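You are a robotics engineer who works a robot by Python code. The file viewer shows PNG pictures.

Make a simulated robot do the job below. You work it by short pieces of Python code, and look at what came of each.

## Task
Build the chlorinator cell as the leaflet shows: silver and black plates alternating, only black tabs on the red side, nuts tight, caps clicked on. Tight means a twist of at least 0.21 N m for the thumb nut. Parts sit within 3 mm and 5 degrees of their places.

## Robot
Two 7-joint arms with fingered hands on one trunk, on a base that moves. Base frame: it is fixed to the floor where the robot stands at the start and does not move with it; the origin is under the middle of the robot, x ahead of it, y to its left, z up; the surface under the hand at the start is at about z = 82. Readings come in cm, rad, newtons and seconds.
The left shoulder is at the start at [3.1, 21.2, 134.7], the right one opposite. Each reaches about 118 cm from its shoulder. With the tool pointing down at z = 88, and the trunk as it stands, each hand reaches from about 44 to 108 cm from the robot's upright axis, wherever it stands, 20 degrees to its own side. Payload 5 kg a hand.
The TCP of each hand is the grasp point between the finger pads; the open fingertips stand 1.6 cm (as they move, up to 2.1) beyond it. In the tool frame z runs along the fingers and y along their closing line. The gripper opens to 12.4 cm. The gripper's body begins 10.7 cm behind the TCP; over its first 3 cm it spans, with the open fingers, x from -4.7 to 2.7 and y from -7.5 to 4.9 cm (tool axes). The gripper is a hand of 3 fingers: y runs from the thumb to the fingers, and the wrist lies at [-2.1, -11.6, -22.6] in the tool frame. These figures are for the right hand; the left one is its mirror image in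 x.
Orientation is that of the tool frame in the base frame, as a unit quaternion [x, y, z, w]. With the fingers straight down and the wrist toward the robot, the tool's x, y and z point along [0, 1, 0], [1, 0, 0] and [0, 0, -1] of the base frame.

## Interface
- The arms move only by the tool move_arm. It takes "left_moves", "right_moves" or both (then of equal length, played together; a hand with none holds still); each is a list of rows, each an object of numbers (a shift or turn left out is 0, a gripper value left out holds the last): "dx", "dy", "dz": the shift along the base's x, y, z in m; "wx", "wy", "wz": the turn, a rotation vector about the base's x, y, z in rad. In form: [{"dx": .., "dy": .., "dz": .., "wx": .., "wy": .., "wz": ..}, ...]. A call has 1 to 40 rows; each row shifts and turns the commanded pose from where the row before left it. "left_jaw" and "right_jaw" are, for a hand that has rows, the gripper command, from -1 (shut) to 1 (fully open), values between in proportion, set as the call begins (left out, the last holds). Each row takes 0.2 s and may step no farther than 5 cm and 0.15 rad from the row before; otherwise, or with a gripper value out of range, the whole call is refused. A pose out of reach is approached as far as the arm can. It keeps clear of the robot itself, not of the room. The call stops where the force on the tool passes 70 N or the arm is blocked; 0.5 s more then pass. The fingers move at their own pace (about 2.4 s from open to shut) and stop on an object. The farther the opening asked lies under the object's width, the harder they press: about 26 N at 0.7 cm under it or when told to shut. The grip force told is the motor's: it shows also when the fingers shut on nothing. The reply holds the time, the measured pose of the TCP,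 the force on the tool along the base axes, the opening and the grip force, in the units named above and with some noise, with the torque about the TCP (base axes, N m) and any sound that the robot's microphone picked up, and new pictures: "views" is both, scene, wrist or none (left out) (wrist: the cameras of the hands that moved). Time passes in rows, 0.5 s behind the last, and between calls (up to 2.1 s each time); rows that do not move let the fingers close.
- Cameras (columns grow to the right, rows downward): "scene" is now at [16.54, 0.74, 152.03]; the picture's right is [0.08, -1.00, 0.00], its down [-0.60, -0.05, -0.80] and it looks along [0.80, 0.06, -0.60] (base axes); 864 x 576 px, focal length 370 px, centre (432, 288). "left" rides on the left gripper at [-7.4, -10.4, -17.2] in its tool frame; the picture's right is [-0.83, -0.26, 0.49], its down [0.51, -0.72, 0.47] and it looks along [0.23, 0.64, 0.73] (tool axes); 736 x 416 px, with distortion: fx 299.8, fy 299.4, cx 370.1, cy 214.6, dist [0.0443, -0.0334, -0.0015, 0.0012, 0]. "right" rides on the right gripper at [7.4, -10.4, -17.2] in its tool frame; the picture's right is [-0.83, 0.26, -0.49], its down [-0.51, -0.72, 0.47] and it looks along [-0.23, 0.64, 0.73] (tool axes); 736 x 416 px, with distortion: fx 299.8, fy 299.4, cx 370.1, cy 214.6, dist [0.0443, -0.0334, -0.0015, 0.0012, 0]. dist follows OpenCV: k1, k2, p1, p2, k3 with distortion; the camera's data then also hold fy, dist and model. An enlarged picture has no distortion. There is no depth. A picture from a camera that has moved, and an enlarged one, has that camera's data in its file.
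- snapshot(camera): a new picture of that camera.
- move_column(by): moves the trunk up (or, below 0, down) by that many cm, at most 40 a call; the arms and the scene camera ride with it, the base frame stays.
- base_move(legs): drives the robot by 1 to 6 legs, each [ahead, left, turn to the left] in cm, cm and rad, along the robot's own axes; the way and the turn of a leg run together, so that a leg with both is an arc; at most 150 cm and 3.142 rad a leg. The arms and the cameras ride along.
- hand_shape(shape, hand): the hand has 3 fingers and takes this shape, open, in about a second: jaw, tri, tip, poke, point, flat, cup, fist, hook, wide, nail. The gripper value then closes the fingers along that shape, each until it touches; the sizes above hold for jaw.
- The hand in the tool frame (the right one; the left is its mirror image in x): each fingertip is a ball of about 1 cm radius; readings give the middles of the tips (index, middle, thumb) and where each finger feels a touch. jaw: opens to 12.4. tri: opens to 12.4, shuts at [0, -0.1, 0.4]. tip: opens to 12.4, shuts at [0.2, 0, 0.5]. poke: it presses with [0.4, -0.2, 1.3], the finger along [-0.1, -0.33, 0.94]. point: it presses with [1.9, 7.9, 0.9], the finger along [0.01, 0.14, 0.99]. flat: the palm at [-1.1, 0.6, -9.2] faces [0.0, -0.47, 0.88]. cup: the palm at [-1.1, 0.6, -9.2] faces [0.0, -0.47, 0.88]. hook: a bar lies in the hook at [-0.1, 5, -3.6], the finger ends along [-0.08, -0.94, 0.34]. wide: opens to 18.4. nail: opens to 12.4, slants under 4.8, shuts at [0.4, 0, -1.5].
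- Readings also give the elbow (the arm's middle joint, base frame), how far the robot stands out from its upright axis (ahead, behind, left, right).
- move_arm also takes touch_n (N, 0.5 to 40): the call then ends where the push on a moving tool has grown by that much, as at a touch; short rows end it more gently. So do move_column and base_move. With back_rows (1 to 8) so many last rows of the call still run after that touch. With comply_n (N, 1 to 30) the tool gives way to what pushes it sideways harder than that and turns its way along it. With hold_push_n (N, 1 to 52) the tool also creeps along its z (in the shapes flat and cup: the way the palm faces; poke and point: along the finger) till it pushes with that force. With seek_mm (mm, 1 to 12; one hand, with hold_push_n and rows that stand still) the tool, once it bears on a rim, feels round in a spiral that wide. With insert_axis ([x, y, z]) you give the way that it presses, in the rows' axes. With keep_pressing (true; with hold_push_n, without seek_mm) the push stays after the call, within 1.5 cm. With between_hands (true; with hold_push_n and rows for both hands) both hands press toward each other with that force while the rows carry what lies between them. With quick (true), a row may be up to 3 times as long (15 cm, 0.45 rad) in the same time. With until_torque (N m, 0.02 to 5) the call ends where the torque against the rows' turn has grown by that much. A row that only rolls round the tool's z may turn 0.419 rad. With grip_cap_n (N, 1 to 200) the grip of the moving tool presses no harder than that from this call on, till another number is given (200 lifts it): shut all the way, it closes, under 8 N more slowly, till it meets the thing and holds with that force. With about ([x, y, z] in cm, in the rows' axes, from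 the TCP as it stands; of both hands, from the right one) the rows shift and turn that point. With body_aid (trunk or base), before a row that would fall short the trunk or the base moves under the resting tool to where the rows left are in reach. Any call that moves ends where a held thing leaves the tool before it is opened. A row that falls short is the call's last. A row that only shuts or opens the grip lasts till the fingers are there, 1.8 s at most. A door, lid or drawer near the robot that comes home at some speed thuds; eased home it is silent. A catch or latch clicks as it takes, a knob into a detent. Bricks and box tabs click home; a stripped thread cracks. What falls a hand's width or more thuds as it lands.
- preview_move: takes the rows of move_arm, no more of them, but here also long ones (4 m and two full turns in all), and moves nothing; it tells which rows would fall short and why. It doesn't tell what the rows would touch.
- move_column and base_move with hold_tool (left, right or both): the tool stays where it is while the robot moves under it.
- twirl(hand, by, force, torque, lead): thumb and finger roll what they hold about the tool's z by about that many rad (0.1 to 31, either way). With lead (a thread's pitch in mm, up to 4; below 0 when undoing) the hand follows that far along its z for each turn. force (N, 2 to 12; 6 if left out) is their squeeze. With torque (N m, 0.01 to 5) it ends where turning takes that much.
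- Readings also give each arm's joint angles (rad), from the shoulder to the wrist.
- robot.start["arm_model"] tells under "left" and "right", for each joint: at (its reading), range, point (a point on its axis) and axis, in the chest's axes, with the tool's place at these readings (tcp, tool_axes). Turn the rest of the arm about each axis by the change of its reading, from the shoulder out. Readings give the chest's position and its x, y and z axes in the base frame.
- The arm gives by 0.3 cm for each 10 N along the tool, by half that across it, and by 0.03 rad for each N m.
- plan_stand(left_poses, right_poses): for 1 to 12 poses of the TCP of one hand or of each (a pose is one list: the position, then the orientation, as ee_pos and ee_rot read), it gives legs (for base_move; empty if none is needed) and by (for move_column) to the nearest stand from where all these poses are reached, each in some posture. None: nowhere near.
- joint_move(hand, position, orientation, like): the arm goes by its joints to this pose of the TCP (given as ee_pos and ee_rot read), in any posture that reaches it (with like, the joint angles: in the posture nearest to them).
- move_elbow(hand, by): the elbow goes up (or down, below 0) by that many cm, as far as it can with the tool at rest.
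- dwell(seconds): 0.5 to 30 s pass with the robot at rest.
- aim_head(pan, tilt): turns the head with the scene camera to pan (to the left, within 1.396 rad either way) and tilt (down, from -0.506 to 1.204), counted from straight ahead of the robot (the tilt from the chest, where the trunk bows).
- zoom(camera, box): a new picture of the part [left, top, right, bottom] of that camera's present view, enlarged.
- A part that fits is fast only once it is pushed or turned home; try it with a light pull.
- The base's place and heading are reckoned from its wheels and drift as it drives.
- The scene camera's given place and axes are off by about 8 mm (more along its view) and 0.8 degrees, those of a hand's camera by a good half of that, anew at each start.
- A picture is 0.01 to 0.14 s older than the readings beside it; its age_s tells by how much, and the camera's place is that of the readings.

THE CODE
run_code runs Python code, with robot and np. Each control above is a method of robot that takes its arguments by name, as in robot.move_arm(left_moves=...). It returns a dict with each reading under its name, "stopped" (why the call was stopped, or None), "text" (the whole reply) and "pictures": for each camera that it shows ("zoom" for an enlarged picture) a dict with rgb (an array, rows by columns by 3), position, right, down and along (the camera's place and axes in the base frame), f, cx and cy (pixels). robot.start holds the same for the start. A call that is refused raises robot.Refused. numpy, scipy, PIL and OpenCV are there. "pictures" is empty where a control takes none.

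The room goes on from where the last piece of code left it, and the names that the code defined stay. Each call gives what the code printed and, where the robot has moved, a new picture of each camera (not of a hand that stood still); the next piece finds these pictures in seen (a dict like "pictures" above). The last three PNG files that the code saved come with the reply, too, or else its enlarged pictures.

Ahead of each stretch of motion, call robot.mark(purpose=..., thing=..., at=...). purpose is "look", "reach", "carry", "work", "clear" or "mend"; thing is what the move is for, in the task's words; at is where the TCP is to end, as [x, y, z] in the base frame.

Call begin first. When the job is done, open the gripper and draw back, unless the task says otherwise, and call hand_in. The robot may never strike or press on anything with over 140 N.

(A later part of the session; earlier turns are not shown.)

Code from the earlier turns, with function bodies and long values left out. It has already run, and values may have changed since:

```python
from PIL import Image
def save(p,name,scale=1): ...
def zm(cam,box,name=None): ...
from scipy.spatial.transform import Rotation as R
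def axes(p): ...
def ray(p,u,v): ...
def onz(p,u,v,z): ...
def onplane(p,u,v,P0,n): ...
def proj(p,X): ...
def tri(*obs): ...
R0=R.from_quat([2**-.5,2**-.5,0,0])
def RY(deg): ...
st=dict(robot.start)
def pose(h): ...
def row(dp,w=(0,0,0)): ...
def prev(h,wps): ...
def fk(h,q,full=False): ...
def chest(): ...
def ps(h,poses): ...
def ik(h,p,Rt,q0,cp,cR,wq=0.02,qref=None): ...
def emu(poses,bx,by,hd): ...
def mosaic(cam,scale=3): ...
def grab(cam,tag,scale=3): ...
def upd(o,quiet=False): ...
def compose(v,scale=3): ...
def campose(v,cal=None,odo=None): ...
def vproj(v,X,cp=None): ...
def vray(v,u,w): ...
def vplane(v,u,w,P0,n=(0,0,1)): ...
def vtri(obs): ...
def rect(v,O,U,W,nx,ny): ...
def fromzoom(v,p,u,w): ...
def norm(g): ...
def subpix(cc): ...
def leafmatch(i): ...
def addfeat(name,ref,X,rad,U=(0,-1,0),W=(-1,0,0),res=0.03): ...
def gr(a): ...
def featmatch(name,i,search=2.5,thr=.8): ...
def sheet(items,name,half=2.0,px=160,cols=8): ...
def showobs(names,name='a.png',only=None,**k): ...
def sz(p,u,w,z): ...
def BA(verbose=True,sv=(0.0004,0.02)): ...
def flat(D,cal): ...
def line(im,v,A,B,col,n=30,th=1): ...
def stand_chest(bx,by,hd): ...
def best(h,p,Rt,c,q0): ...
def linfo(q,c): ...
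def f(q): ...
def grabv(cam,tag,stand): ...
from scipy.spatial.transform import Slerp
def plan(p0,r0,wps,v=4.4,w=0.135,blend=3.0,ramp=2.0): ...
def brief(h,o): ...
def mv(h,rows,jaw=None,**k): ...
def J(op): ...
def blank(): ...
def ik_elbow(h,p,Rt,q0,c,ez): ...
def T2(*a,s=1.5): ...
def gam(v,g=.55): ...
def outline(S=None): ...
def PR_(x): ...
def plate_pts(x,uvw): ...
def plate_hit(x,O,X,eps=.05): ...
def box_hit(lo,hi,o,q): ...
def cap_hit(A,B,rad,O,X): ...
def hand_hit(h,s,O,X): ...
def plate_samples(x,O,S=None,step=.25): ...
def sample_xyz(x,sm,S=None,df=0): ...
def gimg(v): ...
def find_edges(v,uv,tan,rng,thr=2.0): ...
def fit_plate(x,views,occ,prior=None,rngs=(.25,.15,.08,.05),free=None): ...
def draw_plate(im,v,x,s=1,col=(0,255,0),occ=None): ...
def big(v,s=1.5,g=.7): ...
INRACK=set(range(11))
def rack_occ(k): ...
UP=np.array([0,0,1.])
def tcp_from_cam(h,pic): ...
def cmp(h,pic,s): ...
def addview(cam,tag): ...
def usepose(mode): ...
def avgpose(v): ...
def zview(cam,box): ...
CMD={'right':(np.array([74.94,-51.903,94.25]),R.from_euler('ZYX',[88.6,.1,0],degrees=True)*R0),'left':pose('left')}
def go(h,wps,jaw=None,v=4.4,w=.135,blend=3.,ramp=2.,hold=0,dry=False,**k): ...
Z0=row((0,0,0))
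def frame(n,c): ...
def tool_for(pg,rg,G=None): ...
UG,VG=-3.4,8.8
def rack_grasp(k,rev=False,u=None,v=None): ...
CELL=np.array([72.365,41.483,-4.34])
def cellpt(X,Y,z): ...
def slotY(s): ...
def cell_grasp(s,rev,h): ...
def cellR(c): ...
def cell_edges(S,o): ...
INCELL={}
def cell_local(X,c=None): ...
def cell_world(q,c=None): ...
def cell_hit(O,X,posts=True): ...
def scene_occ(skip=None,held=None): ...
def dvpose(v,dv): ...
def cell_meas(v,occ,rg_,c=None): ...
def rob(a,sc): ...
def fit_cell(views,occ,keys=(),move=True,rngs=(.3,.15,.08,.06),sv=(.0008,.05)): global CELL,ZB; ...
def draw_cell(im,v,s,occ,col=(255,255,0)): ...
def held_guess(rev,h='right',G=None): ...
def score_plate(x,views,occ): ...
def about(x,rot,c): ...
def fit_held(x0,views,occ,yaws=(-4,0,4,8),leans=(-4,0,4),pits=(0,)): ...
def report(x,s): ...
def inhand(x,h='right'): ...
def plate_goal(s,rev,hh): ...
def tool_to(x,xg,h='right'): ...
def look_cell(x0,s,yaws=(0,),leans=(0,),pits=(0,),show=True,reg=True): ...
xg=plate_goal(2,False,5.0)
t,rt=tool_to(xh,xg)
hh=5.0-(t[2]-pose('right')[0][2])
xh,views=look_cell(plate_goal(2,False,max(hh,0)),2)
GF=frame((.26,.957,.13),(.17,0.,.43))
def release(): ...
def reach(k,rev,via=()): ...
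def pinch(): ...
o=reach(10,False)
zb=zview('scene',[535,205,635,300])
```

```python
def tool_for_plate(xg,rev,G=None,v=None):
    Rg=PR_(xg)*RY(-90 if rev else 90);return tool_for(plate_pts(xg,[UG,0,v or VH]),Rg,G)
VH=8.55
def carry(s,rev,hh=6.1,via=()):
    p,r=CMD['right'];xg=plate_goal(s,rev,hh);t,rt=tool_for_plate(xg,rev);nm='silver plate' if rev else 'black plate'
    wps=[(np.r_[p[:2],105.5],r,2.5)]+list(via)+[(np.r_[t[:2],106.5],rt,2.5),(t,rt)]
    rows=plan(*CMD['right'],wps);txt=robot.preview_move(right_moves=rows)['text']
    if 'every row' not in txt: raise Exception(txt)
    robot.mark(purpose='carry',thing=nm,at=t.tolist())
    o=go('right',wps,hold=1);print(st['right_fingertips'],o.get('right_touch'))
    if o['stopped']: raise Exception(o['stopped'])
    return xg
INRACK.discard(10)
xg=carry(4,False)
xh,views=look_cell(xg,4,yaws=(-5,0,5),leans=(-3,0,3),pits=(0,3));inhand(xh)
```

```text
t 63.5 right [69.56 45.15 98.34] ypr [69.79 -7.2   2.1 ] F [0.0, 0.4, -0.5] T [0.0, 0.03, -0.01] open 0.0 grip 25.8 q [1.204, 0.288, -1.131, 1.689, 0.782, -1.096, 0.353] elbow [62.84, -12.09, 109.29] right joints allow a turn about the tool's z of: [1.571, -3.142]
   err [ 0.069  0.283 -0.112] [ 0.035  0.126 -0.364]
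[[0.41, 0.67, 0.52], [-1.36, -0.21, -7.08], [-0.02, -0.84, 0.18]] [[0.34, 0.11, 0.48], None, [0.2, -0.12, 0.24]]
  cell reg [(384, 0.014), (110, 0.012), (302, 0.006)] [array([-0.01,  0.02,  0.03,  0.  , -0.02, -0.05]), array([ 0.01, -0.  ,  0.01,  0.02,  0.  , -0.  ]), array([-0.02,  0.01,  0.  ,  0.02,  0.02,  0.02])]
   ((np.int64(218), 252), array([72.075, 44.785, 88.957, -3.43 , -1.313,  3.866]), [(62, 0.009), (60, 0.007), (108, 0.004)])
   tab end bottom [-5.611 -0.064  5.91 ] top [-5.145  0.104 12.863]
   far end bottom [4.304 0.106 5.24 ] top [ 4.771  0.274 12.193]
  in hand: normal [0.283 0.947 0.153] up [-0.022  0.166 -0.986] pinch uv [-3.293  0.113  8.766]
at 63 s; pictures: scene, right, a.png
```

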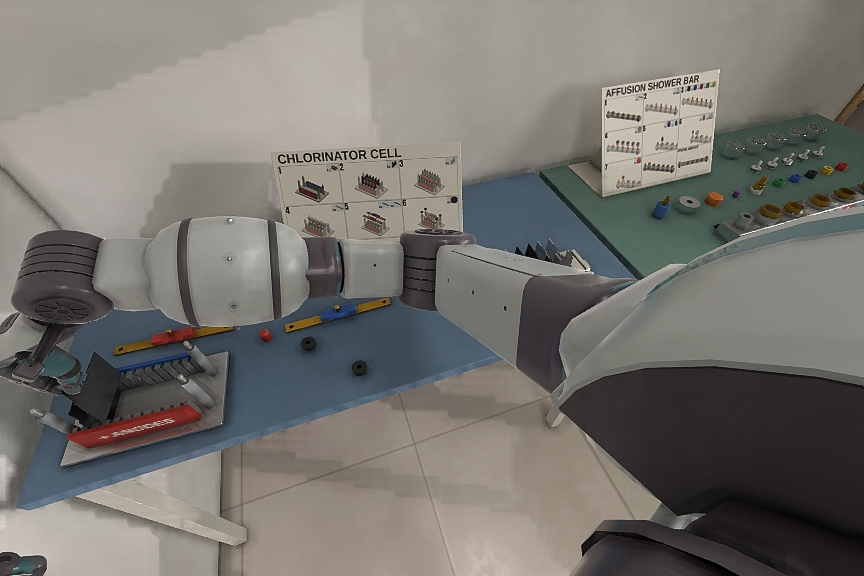

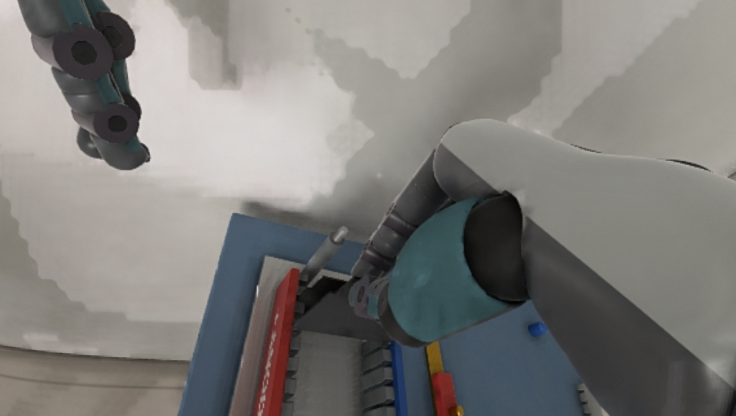

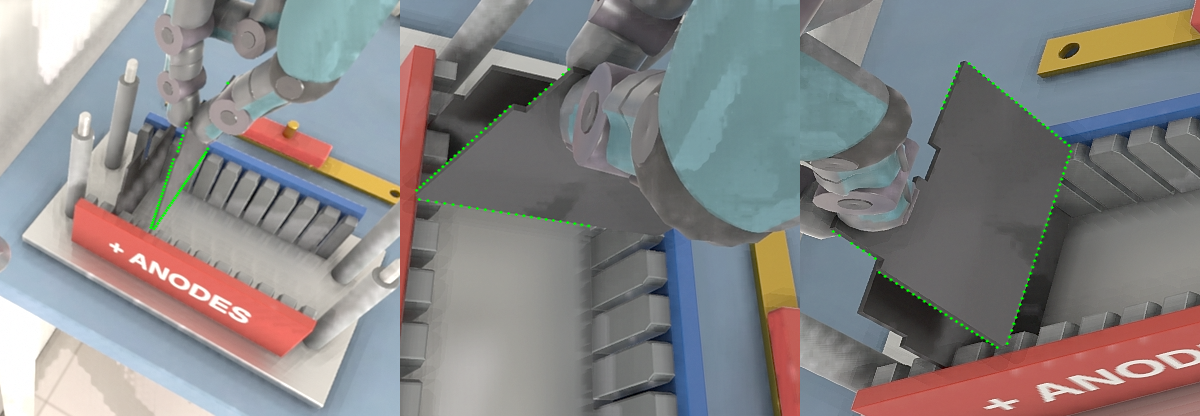

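```python
HOLD=[]
def insert(xh,s,rev,hend=-.08):
    p,r=pose('right');HOLD.append((r.inv().apply(xh[:3]-p),r.inv()*PR_(xh)))
    xg=plate_goal(s,rev,5.25);dR=PR_(xg)*PR_(xh).inv();t=xg[:3]+dR.apply(p-xh[:3]);rt=dR*r;e=t-UP*(5.25-hend)
    robot.mark(purpose='carry',thing='silver plate' if rev else 'black plate',at=e.tolist())
    rows=plan(*CMD['right'],[(t,rt)],v=.45,w=.03,ramp=0)+plan(t,rt,[(e,rt)],v=.5,ramp=0)
    o=mv('right',rows,touch_n=4);pm,rm=pose('right')
    CMD['right']=(e,rt) if not o['stopped'] else (np.r_[t[:2],pm[2]],rt)
    hh=5.25-(t[2]-pm[2]);print('  err',pm-e,'height',hh,o.get('right_touch'))
    x,views=look_cell(plate_goal(s,rev,max(hh,0)),s);q=cell_local(x[:3])-[0,slotY(s),0]
    return abs(q[2]-max(hend,0))<.25 and abs(q[1])<.15
print(insert(xh,4,False))
```

```text
t 66.6 right [69.58 45.03 92.47] ypr [69.3  -9.25 -1.46] F [-1.3, -1.5, 0.1] T [-0.02, 0.05, 0.01] open 0.0 grip 26.2 q [1.133, 0.295, -1.175, 1.672, 0.637, -1.005, 0.37] elbow [61.13, -13.19, 106.35] right joints allow a turn about the tool's z of: [2.094, -3.316]
  err [ 0.005  0.07  -0.025] height -0.1049963516346537 [[0.31, 0.1, 0.36], None, [0.3, -0.11, 0.35]]
  cell reg [(323, 0.018), (70, 0.004), (285, 0.005)] [array([-0.  ,  0.01,  0.01, -0.01, -0.03, -0.06]), array([ 0.02,  0.  , -0.03,  0.02,  0.02,  0.04]), array([-0.03,  0.02, -0.  ,  0.03,  0.03,  0.03])]
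   ((np.int64(113), 141), array([72.857, 44.712, 83.303, -4.747, -0.548, -0.525]), [(41, 0.011), (29, 0.011), (55, 0.007)])
   tab end bottom [-4.838  0.03  -0.124] top [-4.902  0.097  6.845]
   far end bottom [ 5.101 -0.011 -0.033] top [5.038 0.056 6.937]
True
at 67 s; pictures: scene, right, a.png
```

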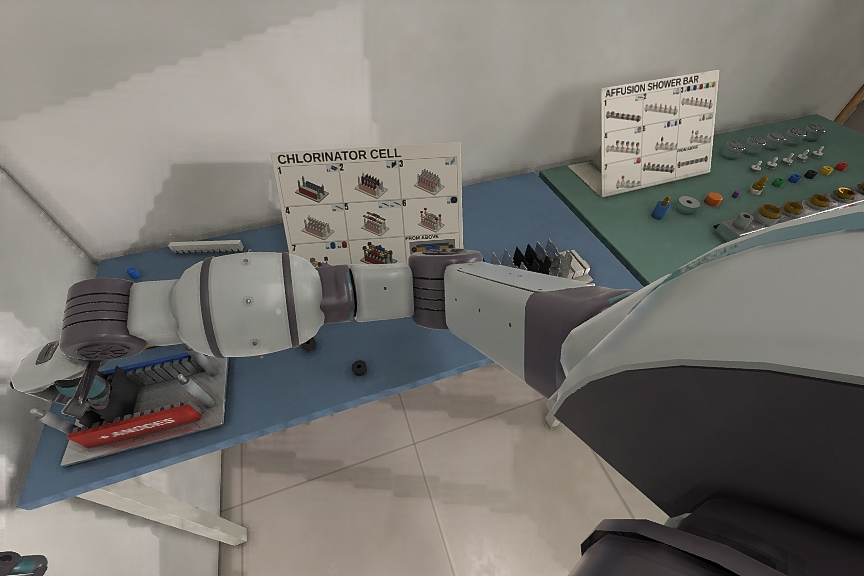

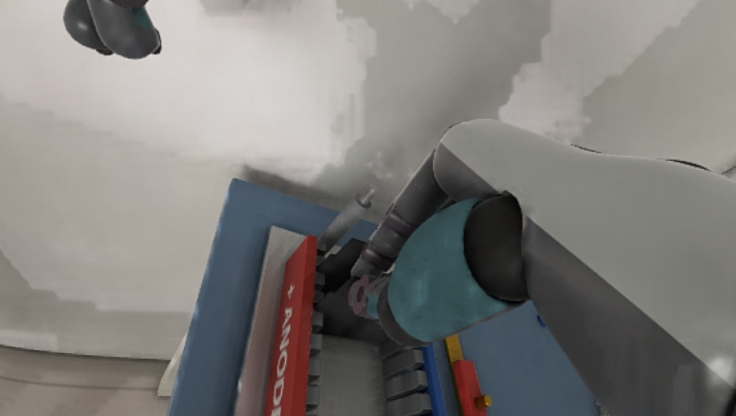

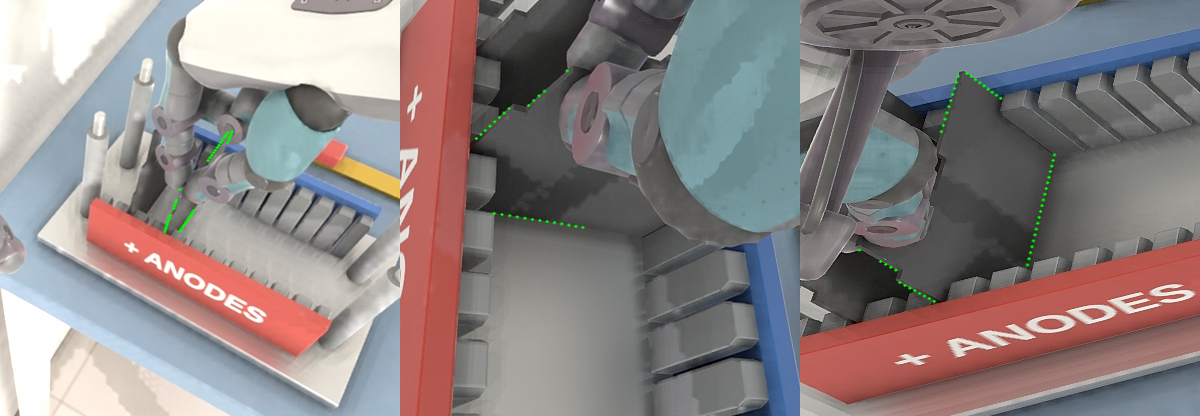

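```python
def tool_for_plate(xg,rev):
    hs=HOLD[-3:];ph=np.mean([h[0] for h in hs],0);rh=R.concatenate([h[1] for h in hs]).mean();r=PR_(xg)*rh.inv();return xg[:3]-r.apply(ph),r
INCELL[4]=plate_goal(4,False,0)
release();o=reach(6,False)
if o['stopped']: raise Exception('touch')
pinch();INRACK.discard(6)
xg=carry(6,False)
xh,views=look_cell(xg,6,yaws=(-4,0,4),leans=(-3,0,3));inhand(xh)
```

```text
t 67.9 right [69.76 45.02 92.5 ] ypr [69.3  -9.25 -1.46] F [-0.6, -0.1, 0.6] T [-0.03, -0.01, 0.0] open 0.91 grip 3.0 q [1.133, 0.295, -1.175, 1.67, 0.635, -1.004, 0.37] elbow [61.13, -13.19, 106.35] right joints allow a turn about the tool's z of: [2.094, -3.316]
t 73.4 right [ 72.4  -42.25  94.23] ypr [72.85 -7.08  1.53] F [0.4, -0.5, -0.4] T [-0.02, 0.0, 0.0] open 0.56 grip 0.0 q [0.972, 1.777, -1.363, 1.684, 2.679, -0.808, -1.7] elbow [34.85, -61.72, 140.35] right joints allow a turn about the tool's z of: [1.745, -2.094]
   err [ 0.142  0.279 -0.191] [-0.252 -0.375 -0.141]
t 74.8 right [ 72.15 -42.39  91.86] ypr [72.97 -6.96  1.51] F [0.7, 0.2, -0.3] T [0.0, 0.04, -0.01] open 0.56 grip 0.1 q [0.967, 1.751, -1.393, 1.665, 2.698, -0.787, -1.738] elbow [35.46, -61.75, 139.38] right joints allow a turn about the tool's z of: [1.745, -2.094]
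   err [-0.108  0.139 -0.261] [-0.364 -0.366 -0.028]
None
t 75.8 right [ 72.16 -42.41  91.89] ypr [72.85 -6.96  1.52] F [0.1, 0.9, -0.3] T [-0.02, -0.01, 0.02] open 0.01 grip 26.0 q [0.967, 1.752, -1.393, 1.665, 2.697, -0.787, -1.738] elbow [35.51, -61.64, 139.31] right joints allow a turn about the tool's z of: [1.745, -2.094]
[[0.42, 0.41, 0.54], [-1.34, -0.43, -6.03], [0.02, -1.14, 0.38]] [[0.11, -0.23, 0.46], None, [0.16, -0.46, 0.42]]
t 81.4 right [69.31 41.73 98.73] ypr [69.16 -9.07 -1.13] F [-0.4, 0.0, -0.8] T [0.01, 0.03, -0.01] open 0.01 grip 25.9 q [1.133, 0.337, -1.075, 1.796, 0.688, -1.133, 0.349] elbow [61.39, -15.2, 107.0] right joints allow a turn about the tool's z of: [1.92, -3.316]
   err [-0.014 -0.04   0.055] [-0.399  0.295 -0.069]
[[0.4, 0.63, 0.53], [-1.29, -0.27, -7.23], [-0.01, -0.99, 0.28]] [[0.19, -0.02, 0.45], None, [0.27, -0.25, 0.41]]
  cell reg [(386, 0.015), (91, 0.01), (313, 0.005)] [array([ 0.01,  0.03,  0.02, -0.02, -0.02, -0.07]), array([ 0.03,  0.06,  0.01,  0.06,  0.08, -0.03]), array([-0.02,  0.  ,  0.  ,  0.02,  0.  ,  0.01])]
   ((np.int64(198), 250), array([72.341, 41.569, 89.7  , -3.726, -0.24 ,  1.758]), [(85, 0.012), (47, 0.004), (99, 0.003)])
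   tab end bottom [-5.103 -0.032  6.471] top [-4.89   0.001 13.437]
   far end bottom [4.831 0.102 6.166] top [ 5.045  0.134 13.133]
  in hand: normal [0.297 0.943 0.149] up [-0.048  0.171 -0.984] pinch uv [-3.432  0.041  8.502]
at 81 s; pictures: scene, right, a.png
```

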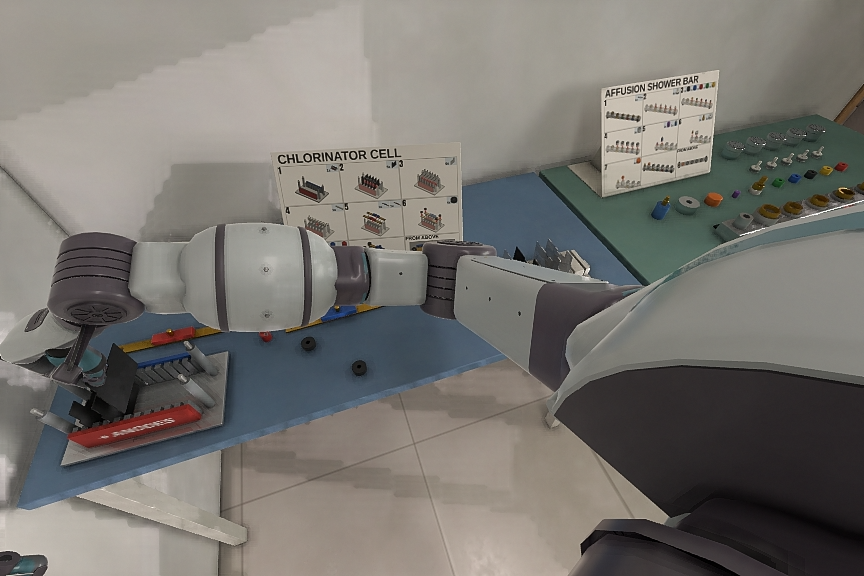

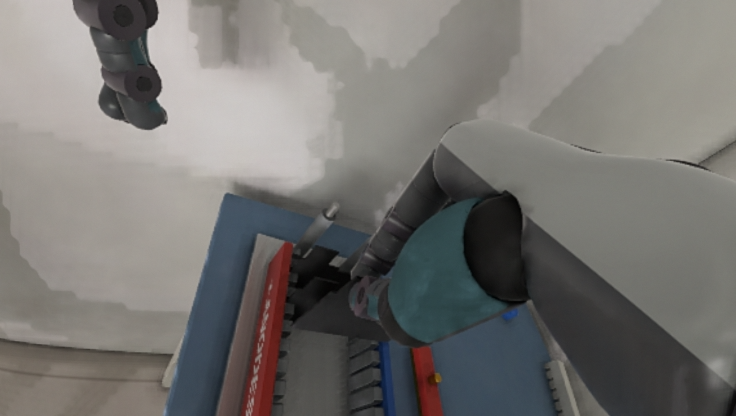

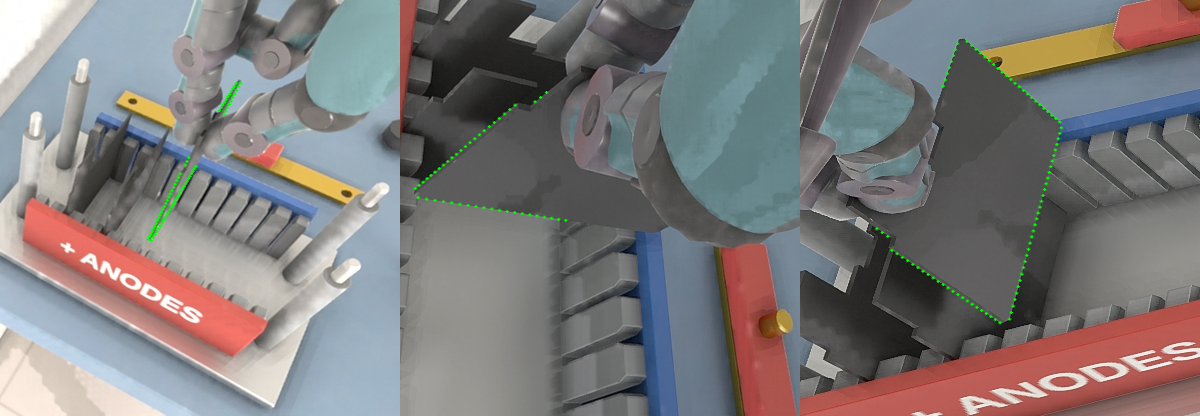

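```python
def cycle(s_now,rev_now,k,s,rev,via1=(),via2=()):
    global xh,views
    assert insert(xh,s_now,rev_now),'not seated'
    INCELL[s_now]=plate_goal(s_now,rev_now,0)
    release();o=reach(k,rev,via1)
    if o['stopped']: raise Exception('touch')
    pinch();INRACK.discard(k)
    xg=carry(s,rev,via=via2)
    xh,views=look_cell(xg,s,yaws=(-4,0,4),leans=(-3,0,3));inhand(xh)
cycle(6,False,5,8,False)
```

```text
t 84.6 right [69.07 41.74 92.42] ypr [68.6  -9.67 -2.97] F [0.2, -0.2, -1.0] T [0.0, -0.01, -0.05] open 0.01 grip 26.1 q [1.056, 0.335, -1.112, 1.759, 0.574, -1.054, 0.351] elbow [59.05, -15.95, 104.29] right joints allow a turn about the tool's z of: [2.094, -3.316]
  err [-0.098  0.031  0.186] height 0.10586092782645551 [[0.18, -0.02, 0.41], None, [0.23, -0.22, 0.37]]
  cell reg [(362, 0.014), (65, 0.003), (283, 0.006)] [array([-0.03,  0.02,  0.03,  0.  , -0.02, -0.06]), array([ 0.01, -0.02, -0.02,  0.07, -0.01,  0.  ]), array([-0.02,  0.01,  0.01,  0.02,  0.02,  0.02])]
   ((np.int64(75), 116), array([72.496, 41.409, 83.296, -4.131, -1.309, -0.211]), [(24, 0.032), (26, 0.01), (50, 0.015)])
   tab end bottom [-4.939 -0.144 -0.104] top [-4.965  0.015  6.865]
   far end bottom [ 5.001 -0.079 -0.067] top [4.974 0.08  6.901]
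t 86.1 right [69.21 41.8  92.42] ypr [68.6  -9.56 -2.99] F [-0.6, 0.9, 0.6] T [-0.02, 0.02, 0.0] open 0.69 grip 0.0 q [1.056, 0.335, -1.112, 1.759, 0.574, -1.056, 0.351] elbow [59.12, -15.86, 104.43] right joints allow a turn about the tool's z of: [2.094, -3.316]
t 91.2 right [ 72.47 -39.32  94.43] ypr [72.84 -7.06  1.65] F [-0.1, -0.7, 0.2] T [0.0, 0.01, 0.01] open 0.66 grip 0.1 q [0.899, 1.773, -1.281, 1.74, 2.658, -0.752, -1.649] elbow [35.3, -61.61, 140.97] right joints allow a turn about the tool's z of: [1.745, -2.269]
   err [0.118 0.12  0.009] [-0.235 -0.262 -0.134]
t 92.6 right [ 72.33 -39.21  92.23] ypr [72.84 -7.06  1.65] F [-0.2, -0.1, 0.3] T [0.0, 0.04, 0.0] open 0.66 grip 0.1 q [0.895, 1.747, -1.309, 1.723, 2.674, -0.731, -1.686] elbow [36.32, -61.44, 139.74] right joints allow a turn about the tool's z of: [1.745, -2.269]
   err [-0.022  0.23   0.109] [-0.235 -0.262 -0.134]
None
t 93.5 right [ 72.34 -39.23  92.25] ypr [72.84 -7.06  1.65] F [-0.3, 0.0, -0.6] T [-0.02, 0.0, 0.0] open 0.0 grip 25.9 q [0.895, 1.749, -1.309, 1.724, 2.674, -0.731, -1.686] elbow [36.32, -61.44, 139.74] right joints allow a turn about the tool's z of: [1.745, -2.269]
[[0.5, 0.42, 0.45], [-1.27, -0.51, -6.09], [0.04, -1.05, 0.3]] [[0.29, -0.15, 0.48], None, [0.22, -0.2, 0.42]]
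t 99.0 right [68.93 38.78 98.65] ypr [68.65 -9.36 -1.98] F [-0.7, 0.4, 0.3] T [-0.01, 0.05, -0.01] open 0.0 grip 25.8 q [1.059, 0.368, -1.009, 1.874, 0.648, -1.18, 0.321] elbow [59.72, -17.71, 105.26] right joints allow a turn about the tool's z of: [1.92, -3.491]
   err [-0.063  0.231  0.105] [-0.284  0.156 -0.299]
[[0.45, 0.65, 0.6], [-1.21, -0.27, -7.08], [-0.08, -0.81, 0.43]] [[0.2, 0.17, 0.53], None, [0.23, -0.07, 0.53]]
  cell reg [(376, 0.015), (72, 0.006), (319, 0.006)] [array([ 0.02,  0.03,  0.03, -0.01, -0.02, -0.07]), array([-0.01,  0.04,  0.01, -0.02,  0.  , -0.05]), array([-0.  ,  0.01,  0.  ,  0.  ,  0.02,  0.  ])]
   ((np.int64(210), 230), array([72.346, 38.67 , 89.366, -3.17 , -0.026, -0.935]), [(67, 0.009), (57, 0.031), (103, 0.005)])
   tab end bottom [-4.872  0.23   5.904] top [-4.985  0.23  12.873]
   far end bottom [5.064 0.461 6.066] top [ 4.951  0.462 13.035]
  in hand: normal [0.317 0.937 0.144] up [-0.018  0.158 -0.987] pinch uv [-3.397  0.033  8.911]
at 99 s; pictures: scene, right, a.png
```

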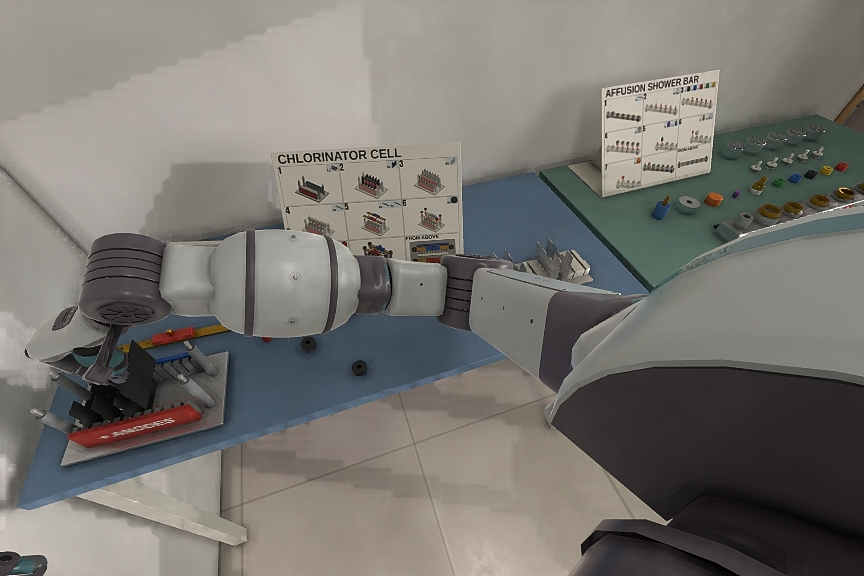

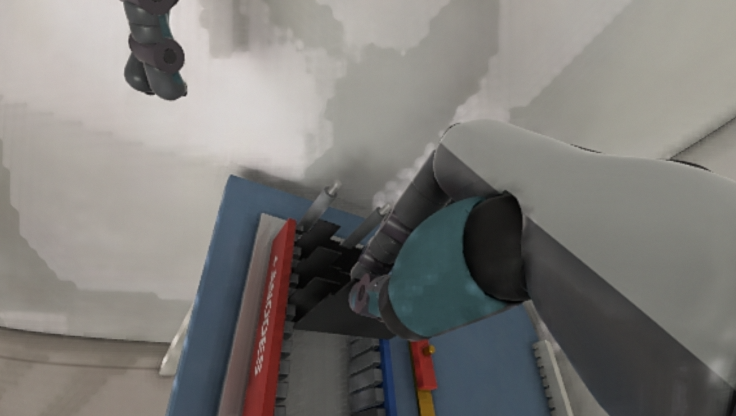

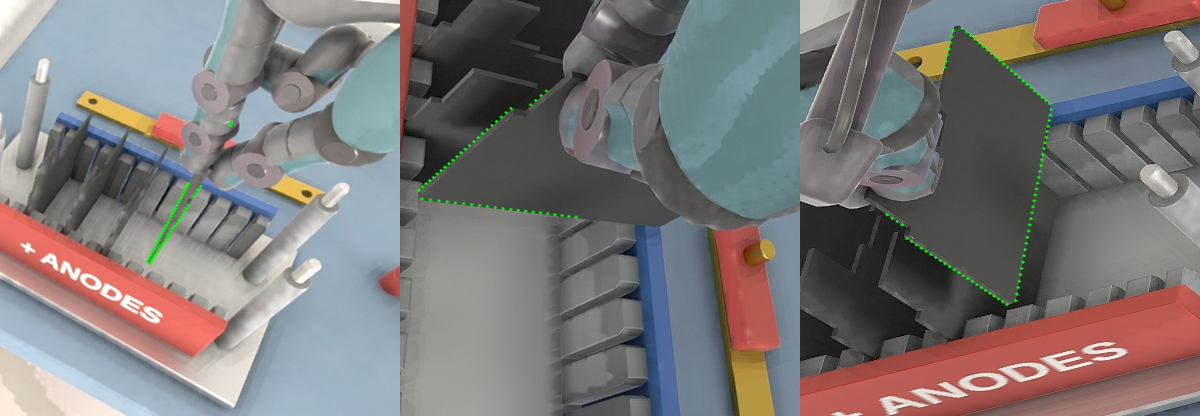

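```python
cycle(8,False,2,10,False)
```

```text
t 102.1 right [68.96 38.74 92.76] ypr [67.32 -8.84 -1.51] F [0.8, -0.6, 0.0] T [-0.04, 0.06, 0.0] open 0.0 grip 26.1 q [0.993, 0.367, -1.031, 1.82, 0.588, -1.108, 0.318] elbow [57.93, -18.31, 102.76] right joints allow a turn about the tool's z of: [1.92, -3.491]
  err [-0.001  0.234  0.12 ] height 0.040313066114350704 [[0.18, -0.01, 0.51], None, [0.19, -0.12, 0.41]]
  cell reg [(314, 0.014), (100, 0.008), (330, 0.005)] [array([-0.01,  0.03,  0.05, -0.  , -0.01, -0.07]), array([ 0.04, -0.  , -0.05,  0.07,  0.05,  0.04]), array([-0.01,  0.  , -0.  ,  0.02,  0.01, -0.  ])]
   ((np.int64(99), 118), array([72.184, 38.293, 83.489, -4.862, -1.47 ,  0.329]), [(30, 0.008), (31, 0.003), (55, 0.007)])
   tab end bottom [-5.005 -0.011  0.136] top [-4.964  0.168  7.103]
   far end bottom [ 4.934 -0.074  0.079] top [4.975 0.104 7.046]
t 103.6 right [68.95 38.74 92.71] ypr [67.32 -8.84 -1.51] F [0.6, 0.9, -0.4] T [-0.01, 0.04, -0.02] open 0.5 grip 0.1 q [0.993, 0.367, -1.031, 1.82, 0.586, -1.107, 0.318] elbow [57.93, -18.31, 102.76] right joints allow a turn about the tool's z of: [1.92, -3.491]
t 108.2 right [ 72.64 -29.84  94.47] ypr [72.72 -7.15  1.78] F [1.2, -1.4, -0.9] T [-0.01, -0.01, 0.0] open 0.46 grip 0.0 q [0.691, 1.735, -1.028, 1.888, 2.527, -0.602, -1.44] elbow [37.94, -60.79, 140.11] right joints allow a turn about the tool's z of: [1.396, -2.443]
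   err [0.006 0.333 0.049] [-0.106 -0.158 -0.241]
t 109.7 right [ 72.49 -29.88  92.21] ypr [72.72 -7.15  1.78] F [-0.8, -0.6, -0.5] T [-0.01, -0.02, 0.0] open 0.46 grip 0.1 q [0.684, 1.707, -1.051, 1.869, 2.529, -0.583, -1.47] elbow [38.86, -60.63, 138.79] right joints allow a turn about the tool's z of: [1.396, -2.443]
   err [-0.144  0.293  0.089] [-0.106 -0.158 -0.241]
None
t 110.8 right [ 72.49 -29.87  92.22] ypr [72.72 -7.15  1.78] F [-0.7, 0.0, -0.3] T [0.0, -0.04, 0.0] open 0.0 grip 26.1 q [0.684, 1.707, -1.051, 1.869, 2.529, -0.583, -1.47] elbow [38.86, -60.63, 138.79] right joints allow a turn about the tool's z of: [1.396, -2.443]
[[0.39, 0.74, 0.51], [-1.21, -0.41, -6.44], [-0.01, -0.78, 0.26]] [[0.16, 0.18, 0.48], None, [0.25, -0.12, 0.42]]
t 115.8 right [68.58 35.76 98.76] ypr [68.3  -9.23 -1.85] F [0.8, -0.1, -0.8] T [0.0, 0.01, 0.0] open 0.0 grip 26.2 q [0.976, 0.391, -0.923, 1.932, 0.644, -1.223, 0.269] elbow [57.76, -19.61, 103.25] right joints allow a turn about the tool's z of: [1.92, -3.491]
   err [-0.151  0.416  0.124] [-0.299 -0.046 -0.085]
[[0.39, 0.74, 0.51], [-1.21, -0.35, -7.09], [-0.07, -0.89, 0.28]] [[0.11, 0.09, 0.48], None, [0.1, -0.08, 0.31]]
  cell reg [(354, 0.013), (168, 0.005), (339, 0.006)] [array([ 0.01,  0.02,  0.03, -0.01, -0.02, -0.07]), array([0.01, 0.02, 0.02, 0.02, 0.02, 0.04]), array([ 0.01,  0.01,  0.01, -0.01,  0.03,  0.  ])]
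   ((np.int64(211), 233), array([71.836, 35.305, 89.588, -6.481, -0.474,  0.124]), [(65, 0.021), (61, 0.007), (104, 0.003)])
   tab end bottom [-5.115  0.323  6.218] top [-5.098  0.38  13.187]
   far end bottom [ 4.819 -0.02   6.196] top [ 4.836  0.037 13.166]
  in hand: normal [0.268 0.951 0.154] up [-0.032  0.169 -0.985] pinch uv [-3.437  0.12   8.736]
at 116 s; pictures: scene, right, a.png
```

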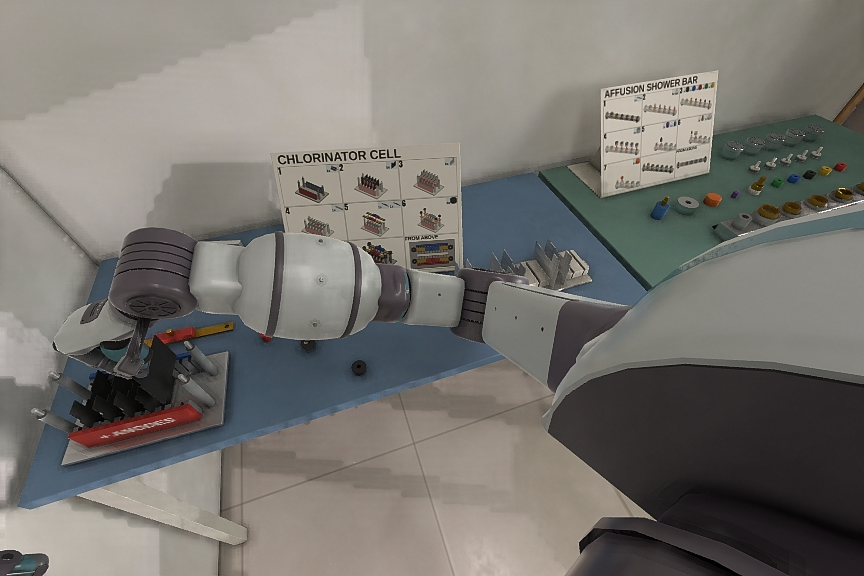

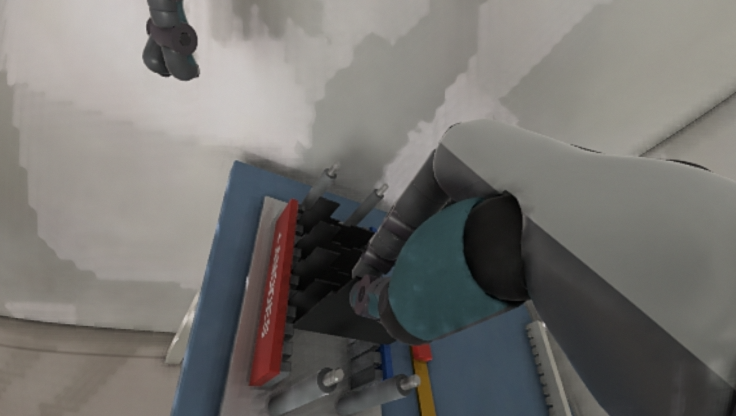

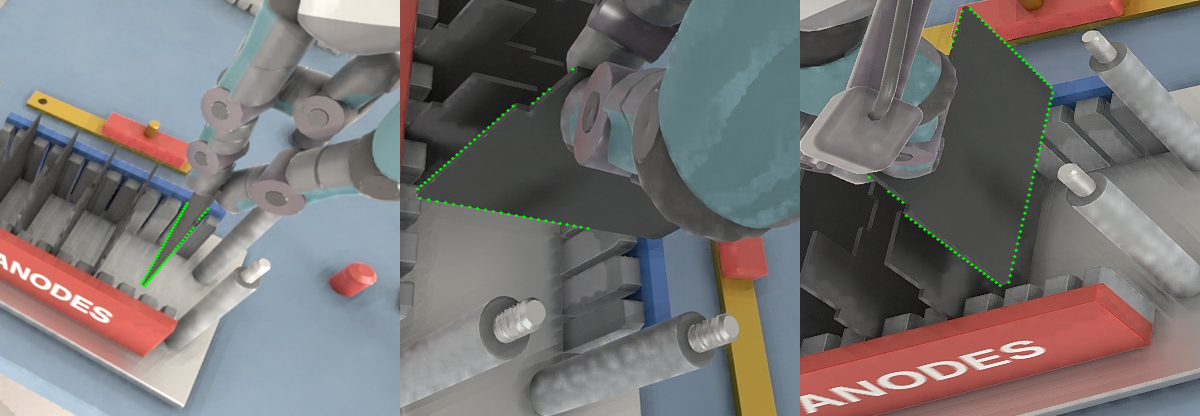

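```python
print(st['robot x, y, heading'])
def sync(h,k=.4):
    p,r=CMD[h];pm,rm=pose(h);CMD[h]=(p+(pm-p)*k,R.from_rotvec((rm*r.inv()).as_rotvec()*k)*r)
sync('right',.78)
_go=go
def go(h,wps,*a,**k):
    o=_go(h,wps,*a,**k)
    if not k.get('dry') and not o['stopped'] and np.linalg.norm(o[h+'_contact_force'])<2.5 and np.linalg.norm(pose(h)[0]-CMD[h][0])<.7: sync(h,.35)
    return o
print(insert(xh,10,False));INCELL[10]=plate_goal(10,False,0)
GF=frame((.28,.95,.145),(.17,0.,.43))
p,r=CMD['right']
for k in(8,7,4,3,1,0):
    g,rg=rack_grasp(k,True);mid=np.r_[(p[:2]+g[:2])/2,101]
    wps=[(np.r_[p[:2],100.5],r,3),(mid,Slerp([0,1],R.concatenate([r,R.from_euler('z',-87,degrees=True)*r]))(1),3),(np.r_[g[:2],99],rg,3),(g,rg)]
    print(k,g,(rg*R0.inv()).as_euler('ZYX',degrees=True));go('right',wps,dry=True)
```

```text
[12.17, 2.97, 0.35]
t 119.1 right [68.67 35.27 92.44] ypr [70.17 -9.45 -2.08] F [-0.3, 0.2, 2.4] T [0.0, 0.03, 0.02] open 0.0 grip 26.9 q [0.918, 0.415, -0.958, 1.881, 0.621, -1.1, 0.209] elbow [56.08, -21.18, 100.92] right joints allow a turn about the tool's z of: [2.094, -3.491]
  err [-0.006 -0.141 -0.026] height -0.10643652445527607 [[0.2, 0.08, 0.48], None, [0.23, -0.17, 0.41]]
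  cell reg [(294, 0.013), (138, 0.006), (329, 0.005)] [array([ 0.02,  0.05,  0.06, -0.01, -0.  , -0.09]), array([ 0.07,  0.02, -0.  ,  0.02,  0.05,  0.06]), array([ 0.01,  0.01,  0.  , -0.  ,  0.02,  0.02])]
   ((np.int64(78), 96), array([71.945, 35.102, 83.339, -4.176, -0.527,  0.788]), [(26, 0.01), (25, 0.005), (36, 0.01)])
   tab end bottom [-4.992 -0.071  0.026] top [-4.896 -0.006  6.995]
   far end bottom [ 4.947 -0.015 -0.111] top [5.043 0.05  6.858]
True
8 [ 71.75  -48.487  92.119] [-108.328   -7.987    2.37 ]
29 every row is in reach
right fingertips at the last pose, as now bent (base frame): [[72.0, -49.4, 91.6], [70.8, -46.9, 98.9], [72.1, -47.9, 91.6]]
7 [ 71.844 -45.398  92.119] [-108.328   -7.987    2.37 ]
29 every row is in reach
right fingertips at the last pose, as now bent (base frame): [[72.1, -46.5, 91.6], [70.9, -43.9, 98.9], [72.2, -44.9, 91.6]]
4 [ 72.125 -36.131  92.119] [-108.328   -7.987    2.37 ]
29 every row is in reach
right fingertips at the last pose, as now bent (base frame): [[72.3, -37.1, 91.6], [71.2, -34.5, 98.9], [72.4, -35.5, 91.6]]
3 [ 72.219 -33.042  92.119] [-108.328   -7.987    2.37 ]
29 every row is in reach
right fingertips at the last pose, as now bent (base frame): [[72.5, -34.1, 91.6], [71.3, -31.6, 98.9], [72.6, -32.6, 91.6]]
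1 [ 72.407 -26.864  92.119] [-108.328   -7.987    2.37 ]
29 every row is in reach
right fingertips at the last pose, as now bent (base frame): [[72.6, -27.8, 91.6], [71.4, -25.3, 98.9], [72.7, -26.3, 91.6]]
0 [ 72.501 -23.775  92.119] [-108.328   -7.987    2.37 ]
29 every row is in reach
right fingertips at the last pose, as now bent (base frame): [[72.7, -24.8, 91.6], [71.5, -22.3, 98.9], [72.8, -23.3, 91.6]]
at 119 s; pictures: scene, right, a.png
```

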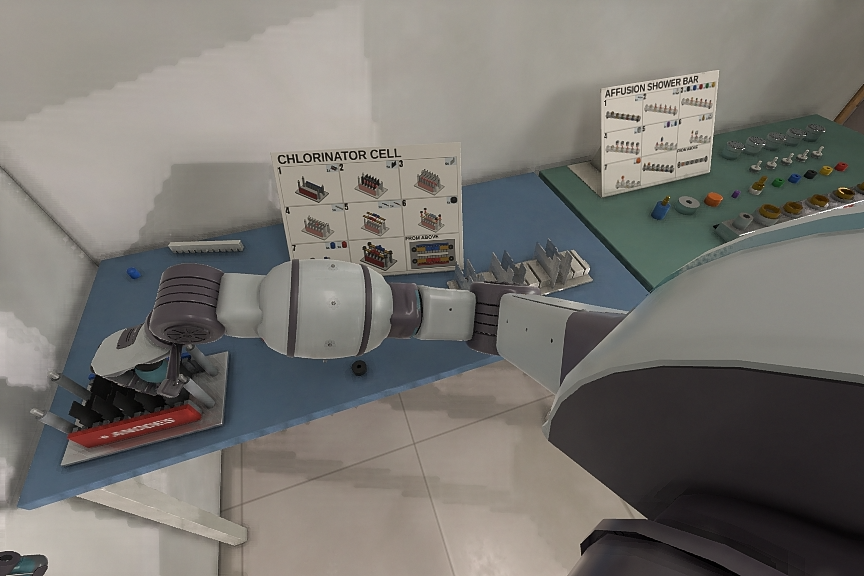

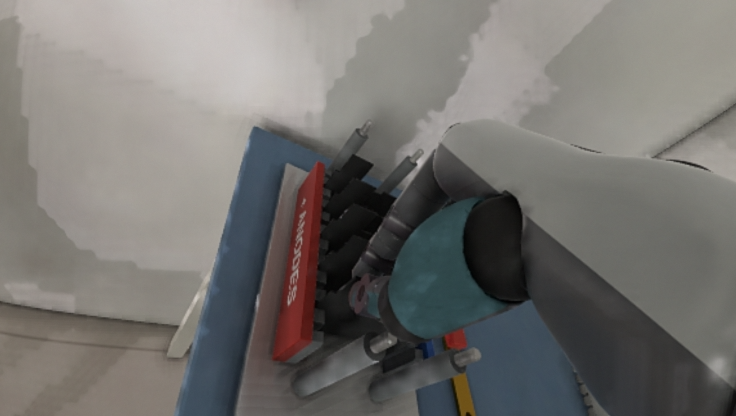

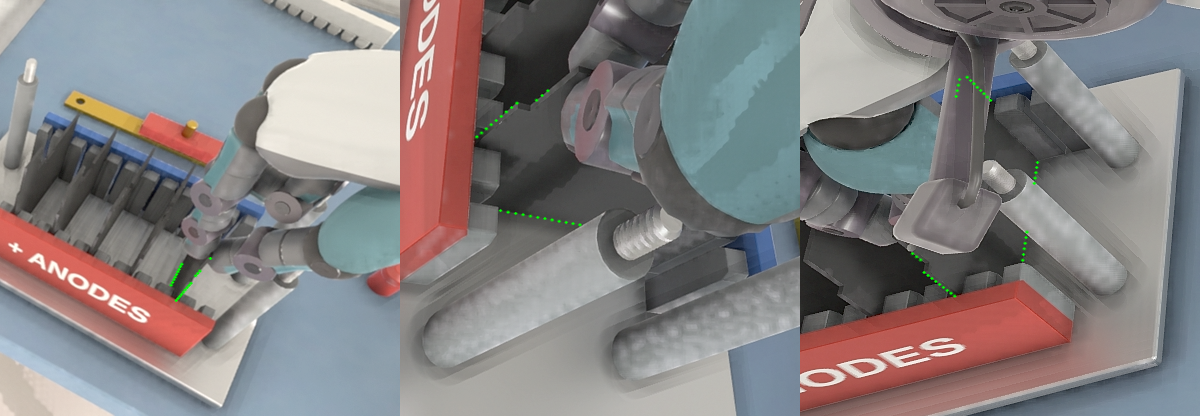

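```python
def finger_pts(op):
    d=(.7-op)/2
    I=np.array([(.35,1.31-d,.53),(.5,2.35-d*.9,-1.3),(.8,3.4-d*.6,-4.3)]);T=np.array([(.02,-1.35+d,.33),(.05,-2.55+d*.85,-2.2),(.2,-3.6+d*.5,-5.5)])
    out=[]
    for F,rs in((I,(1,1.05,1.2)),(T,(1.03,1.2,1.3))):
        for j in range(2):
            for a in np.linspace(0,1,8): out.append(np.r_[F[j]+(F[j+1]-F[j])*a,rs[j]+(rs[j+1]-rs[j])*a])
    out.append([-1.6,2.6,-3.6,1.4]);return np.array(out)
def post_clear(t,rt,op):
    F=finger_pts(op);q=cell_local(t+rt.apply(F[:,:3]));m=9
    for sx in(-1,1):
        for sy in(-1,1):
            rho=np.linalg.norm(q[:,:2]-[sx*3.4,sy*10.6],axis=1)
            for rr,zt in((.8,9.5),(.4,11.1)): m=min(m,(np.hypot(np.maximum(rho-rr,0),np.maximum(q[:,2]-zt,0))-F[:,3]).min())
    return m
for s,rev in((10,False),(1,True),(11,True)):
    print(s,[(hh,[round(post_clear(*tool_for_plate(plate_goal(s,rev,hh),rev),op),2) for op in(-.5,.45)]) for hh in(0,1,1.5,2,2.4,2.8,3.2)])
def release(op=.7):
    robot.mark(purpose='clear',thing='plate',at=CMD['right'][0].tolist());mv('right',[Z0],jaw=J(op))
def reach(k,rev,via=()):
    g,rg=rack_grasp(k,rev);p,r=CMD['right'];nm='silver plate' if rev else 'black plate'
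    robot.mark(purpose='reach',thing=nm,at=g.tolist())
    if rev: via=[(np.r_[(p[:2]+g[:2])/2,101],R.from_euler('z',-88,degrees=True)*r,3)]
    wps=[(np.r_[p[:2],max(p[2]+4,100.5)],r,3)]+list(via)+[(np.r_[g[:2],99],rg,3),(g+UP*2.3,rg)]
    txt=robot.preview_move(right_moves=plan(*CMD['right'],wps+[(g,rg)]))['text']
    if 'every row' not in txt: raise Exception(txt)
    o=go('right',wps)
    if o['stopped'] or np.linalg.norm(pose('right')[0]-g-UP*2.3)>.6: raise Exception('reach off')
    o=go('right',[(g,rg)],v=.5,ramp=0,touch_n=6);print(o.get('right_touch'))
    return o
release(.55);o=reach(8,True)
if not o['stopped']: pinch()
save(gam(zview('scene',[480,205,620,305]),.7),'a.png',1);save(zview('left',[370,60,630,300]),'b.png')
```

```text
10 [(0, [np.float64(0.28), np.float64(0.02)]), (1, [np.float64(0.65), np.float64(0.36)]), (1.5, [np.float64(0.93), np.float64(0.61)]), (2, [np.float64(1.21), np.float64(0.88)]), (2.4, [np.float64(1.44), np.float64(1.09)]), (2.8, [np.float64(1.67), np.float64(1.32)]), (3.2, [np.float64(1.91), np.float64(1.55)])]
1 [(0, [np.float64(-0.84), np.float64(-0.94)]), (1, [np.float64(-0.58), np.float64(-0.78)]), (1.5, [np.float64(-0.34), np.float64(-0.6)]), (2, [np.float64(-0.06), np.float64(-0.37)]), (2.4, [np.float64(0.17), np.float64(-0.18)]), (2.8, [np.float64(0.42), np.float64(0.03)]), (3.2, [np.float64(0.65), np.float64(0.26)])]
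11 [(0, [np.float64(-0.59), np.float64(-0.91)]), (1, [np.float64(-0.27), np.float64(-0.6)]), (1.5, [np.float64(-0.06), np.float64(-0.41)]), (2, [np.float64(0.13), np.float64(-0.23)]), (2.4, [np.float64(0.29), np.float64(-0.07)]), (2.8, [np.float64(0.46), np.float64(0.08)]), (3.2, [np.float64(0.62), np.float64(0.32)])]
t 120.5 right [68.72 35.26 92.35] ypr [69.96 -9.6  -2.27] F [-1.2, 0.6, -0.1] T [-0.05, -0.02, 0.02] open 0.85 grip 0.1 q [0.918, 0.415, -0.96, 1.881, 0.618, -1.101, 0.211] elbow [56.08, -21.18, 100.92] right joints allow a turn about the tool's z of: [2.094, -3.491]
t 126.7 right [ 71.87 -48.56  94.31] ypr [-108.27   -8.12    2.24] F [-0.4, 0.0, 1.1] T [0.0, -0.01, -0.03] open 0.3 grip 0.0 q [0.923, 1.545, -1.131, 1.937, 1.005, -1.866, 2.695] elbow [42.18, -59.31, 132.63] right joints allow a turn about the tool's z of: [0.349, -6.283]
   err [ 0.12  -0.073 -0.109] [-0.086  0.165  0.038]
t 128.0 right [ 71.7  -48.56  91.96] ypr [-108.17   -8.11    2.34] F [0.0, 1.0, 0.3] T [-0.01, -0.02, -0.01] open 0.3 grip 0.1 q [0.899, 1.525, -1.145, 1.918, 0.986, -1.838, 2.712] elbow [43.09, -59.14, 131.56] right joints allow a turn about the tool's z of: [0.349, -6.283]
   err [-0.05  -0.073 -0.159] [-0.105  0.061  0.159]
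None
t 128.7 right [ 71.71 -48.56  91.96] ypr [-108.17   -7.98    2.44] F [-0.6, 0.1, 0.7] T [0.02, -0.01, -0.01] open 0.0 grip 26.1 q [0.899, 1.525, -1.145, 1.918, 0.986, -1.838, 2.712] elbow [43.09, -59.14, 131.56] right joints allow a turn about the tool's z of: [0.349, -6.283]
[[0.56, 0.81, 0.42], [-1.21, -0.35, -5.88], [0.07, -0.77, 0.3]] [[0.31, 0.1, 0.42], None, [0.29, -0.12, 0.33]]
at 129 s; pictures: scene, right, a.png, b.png
```

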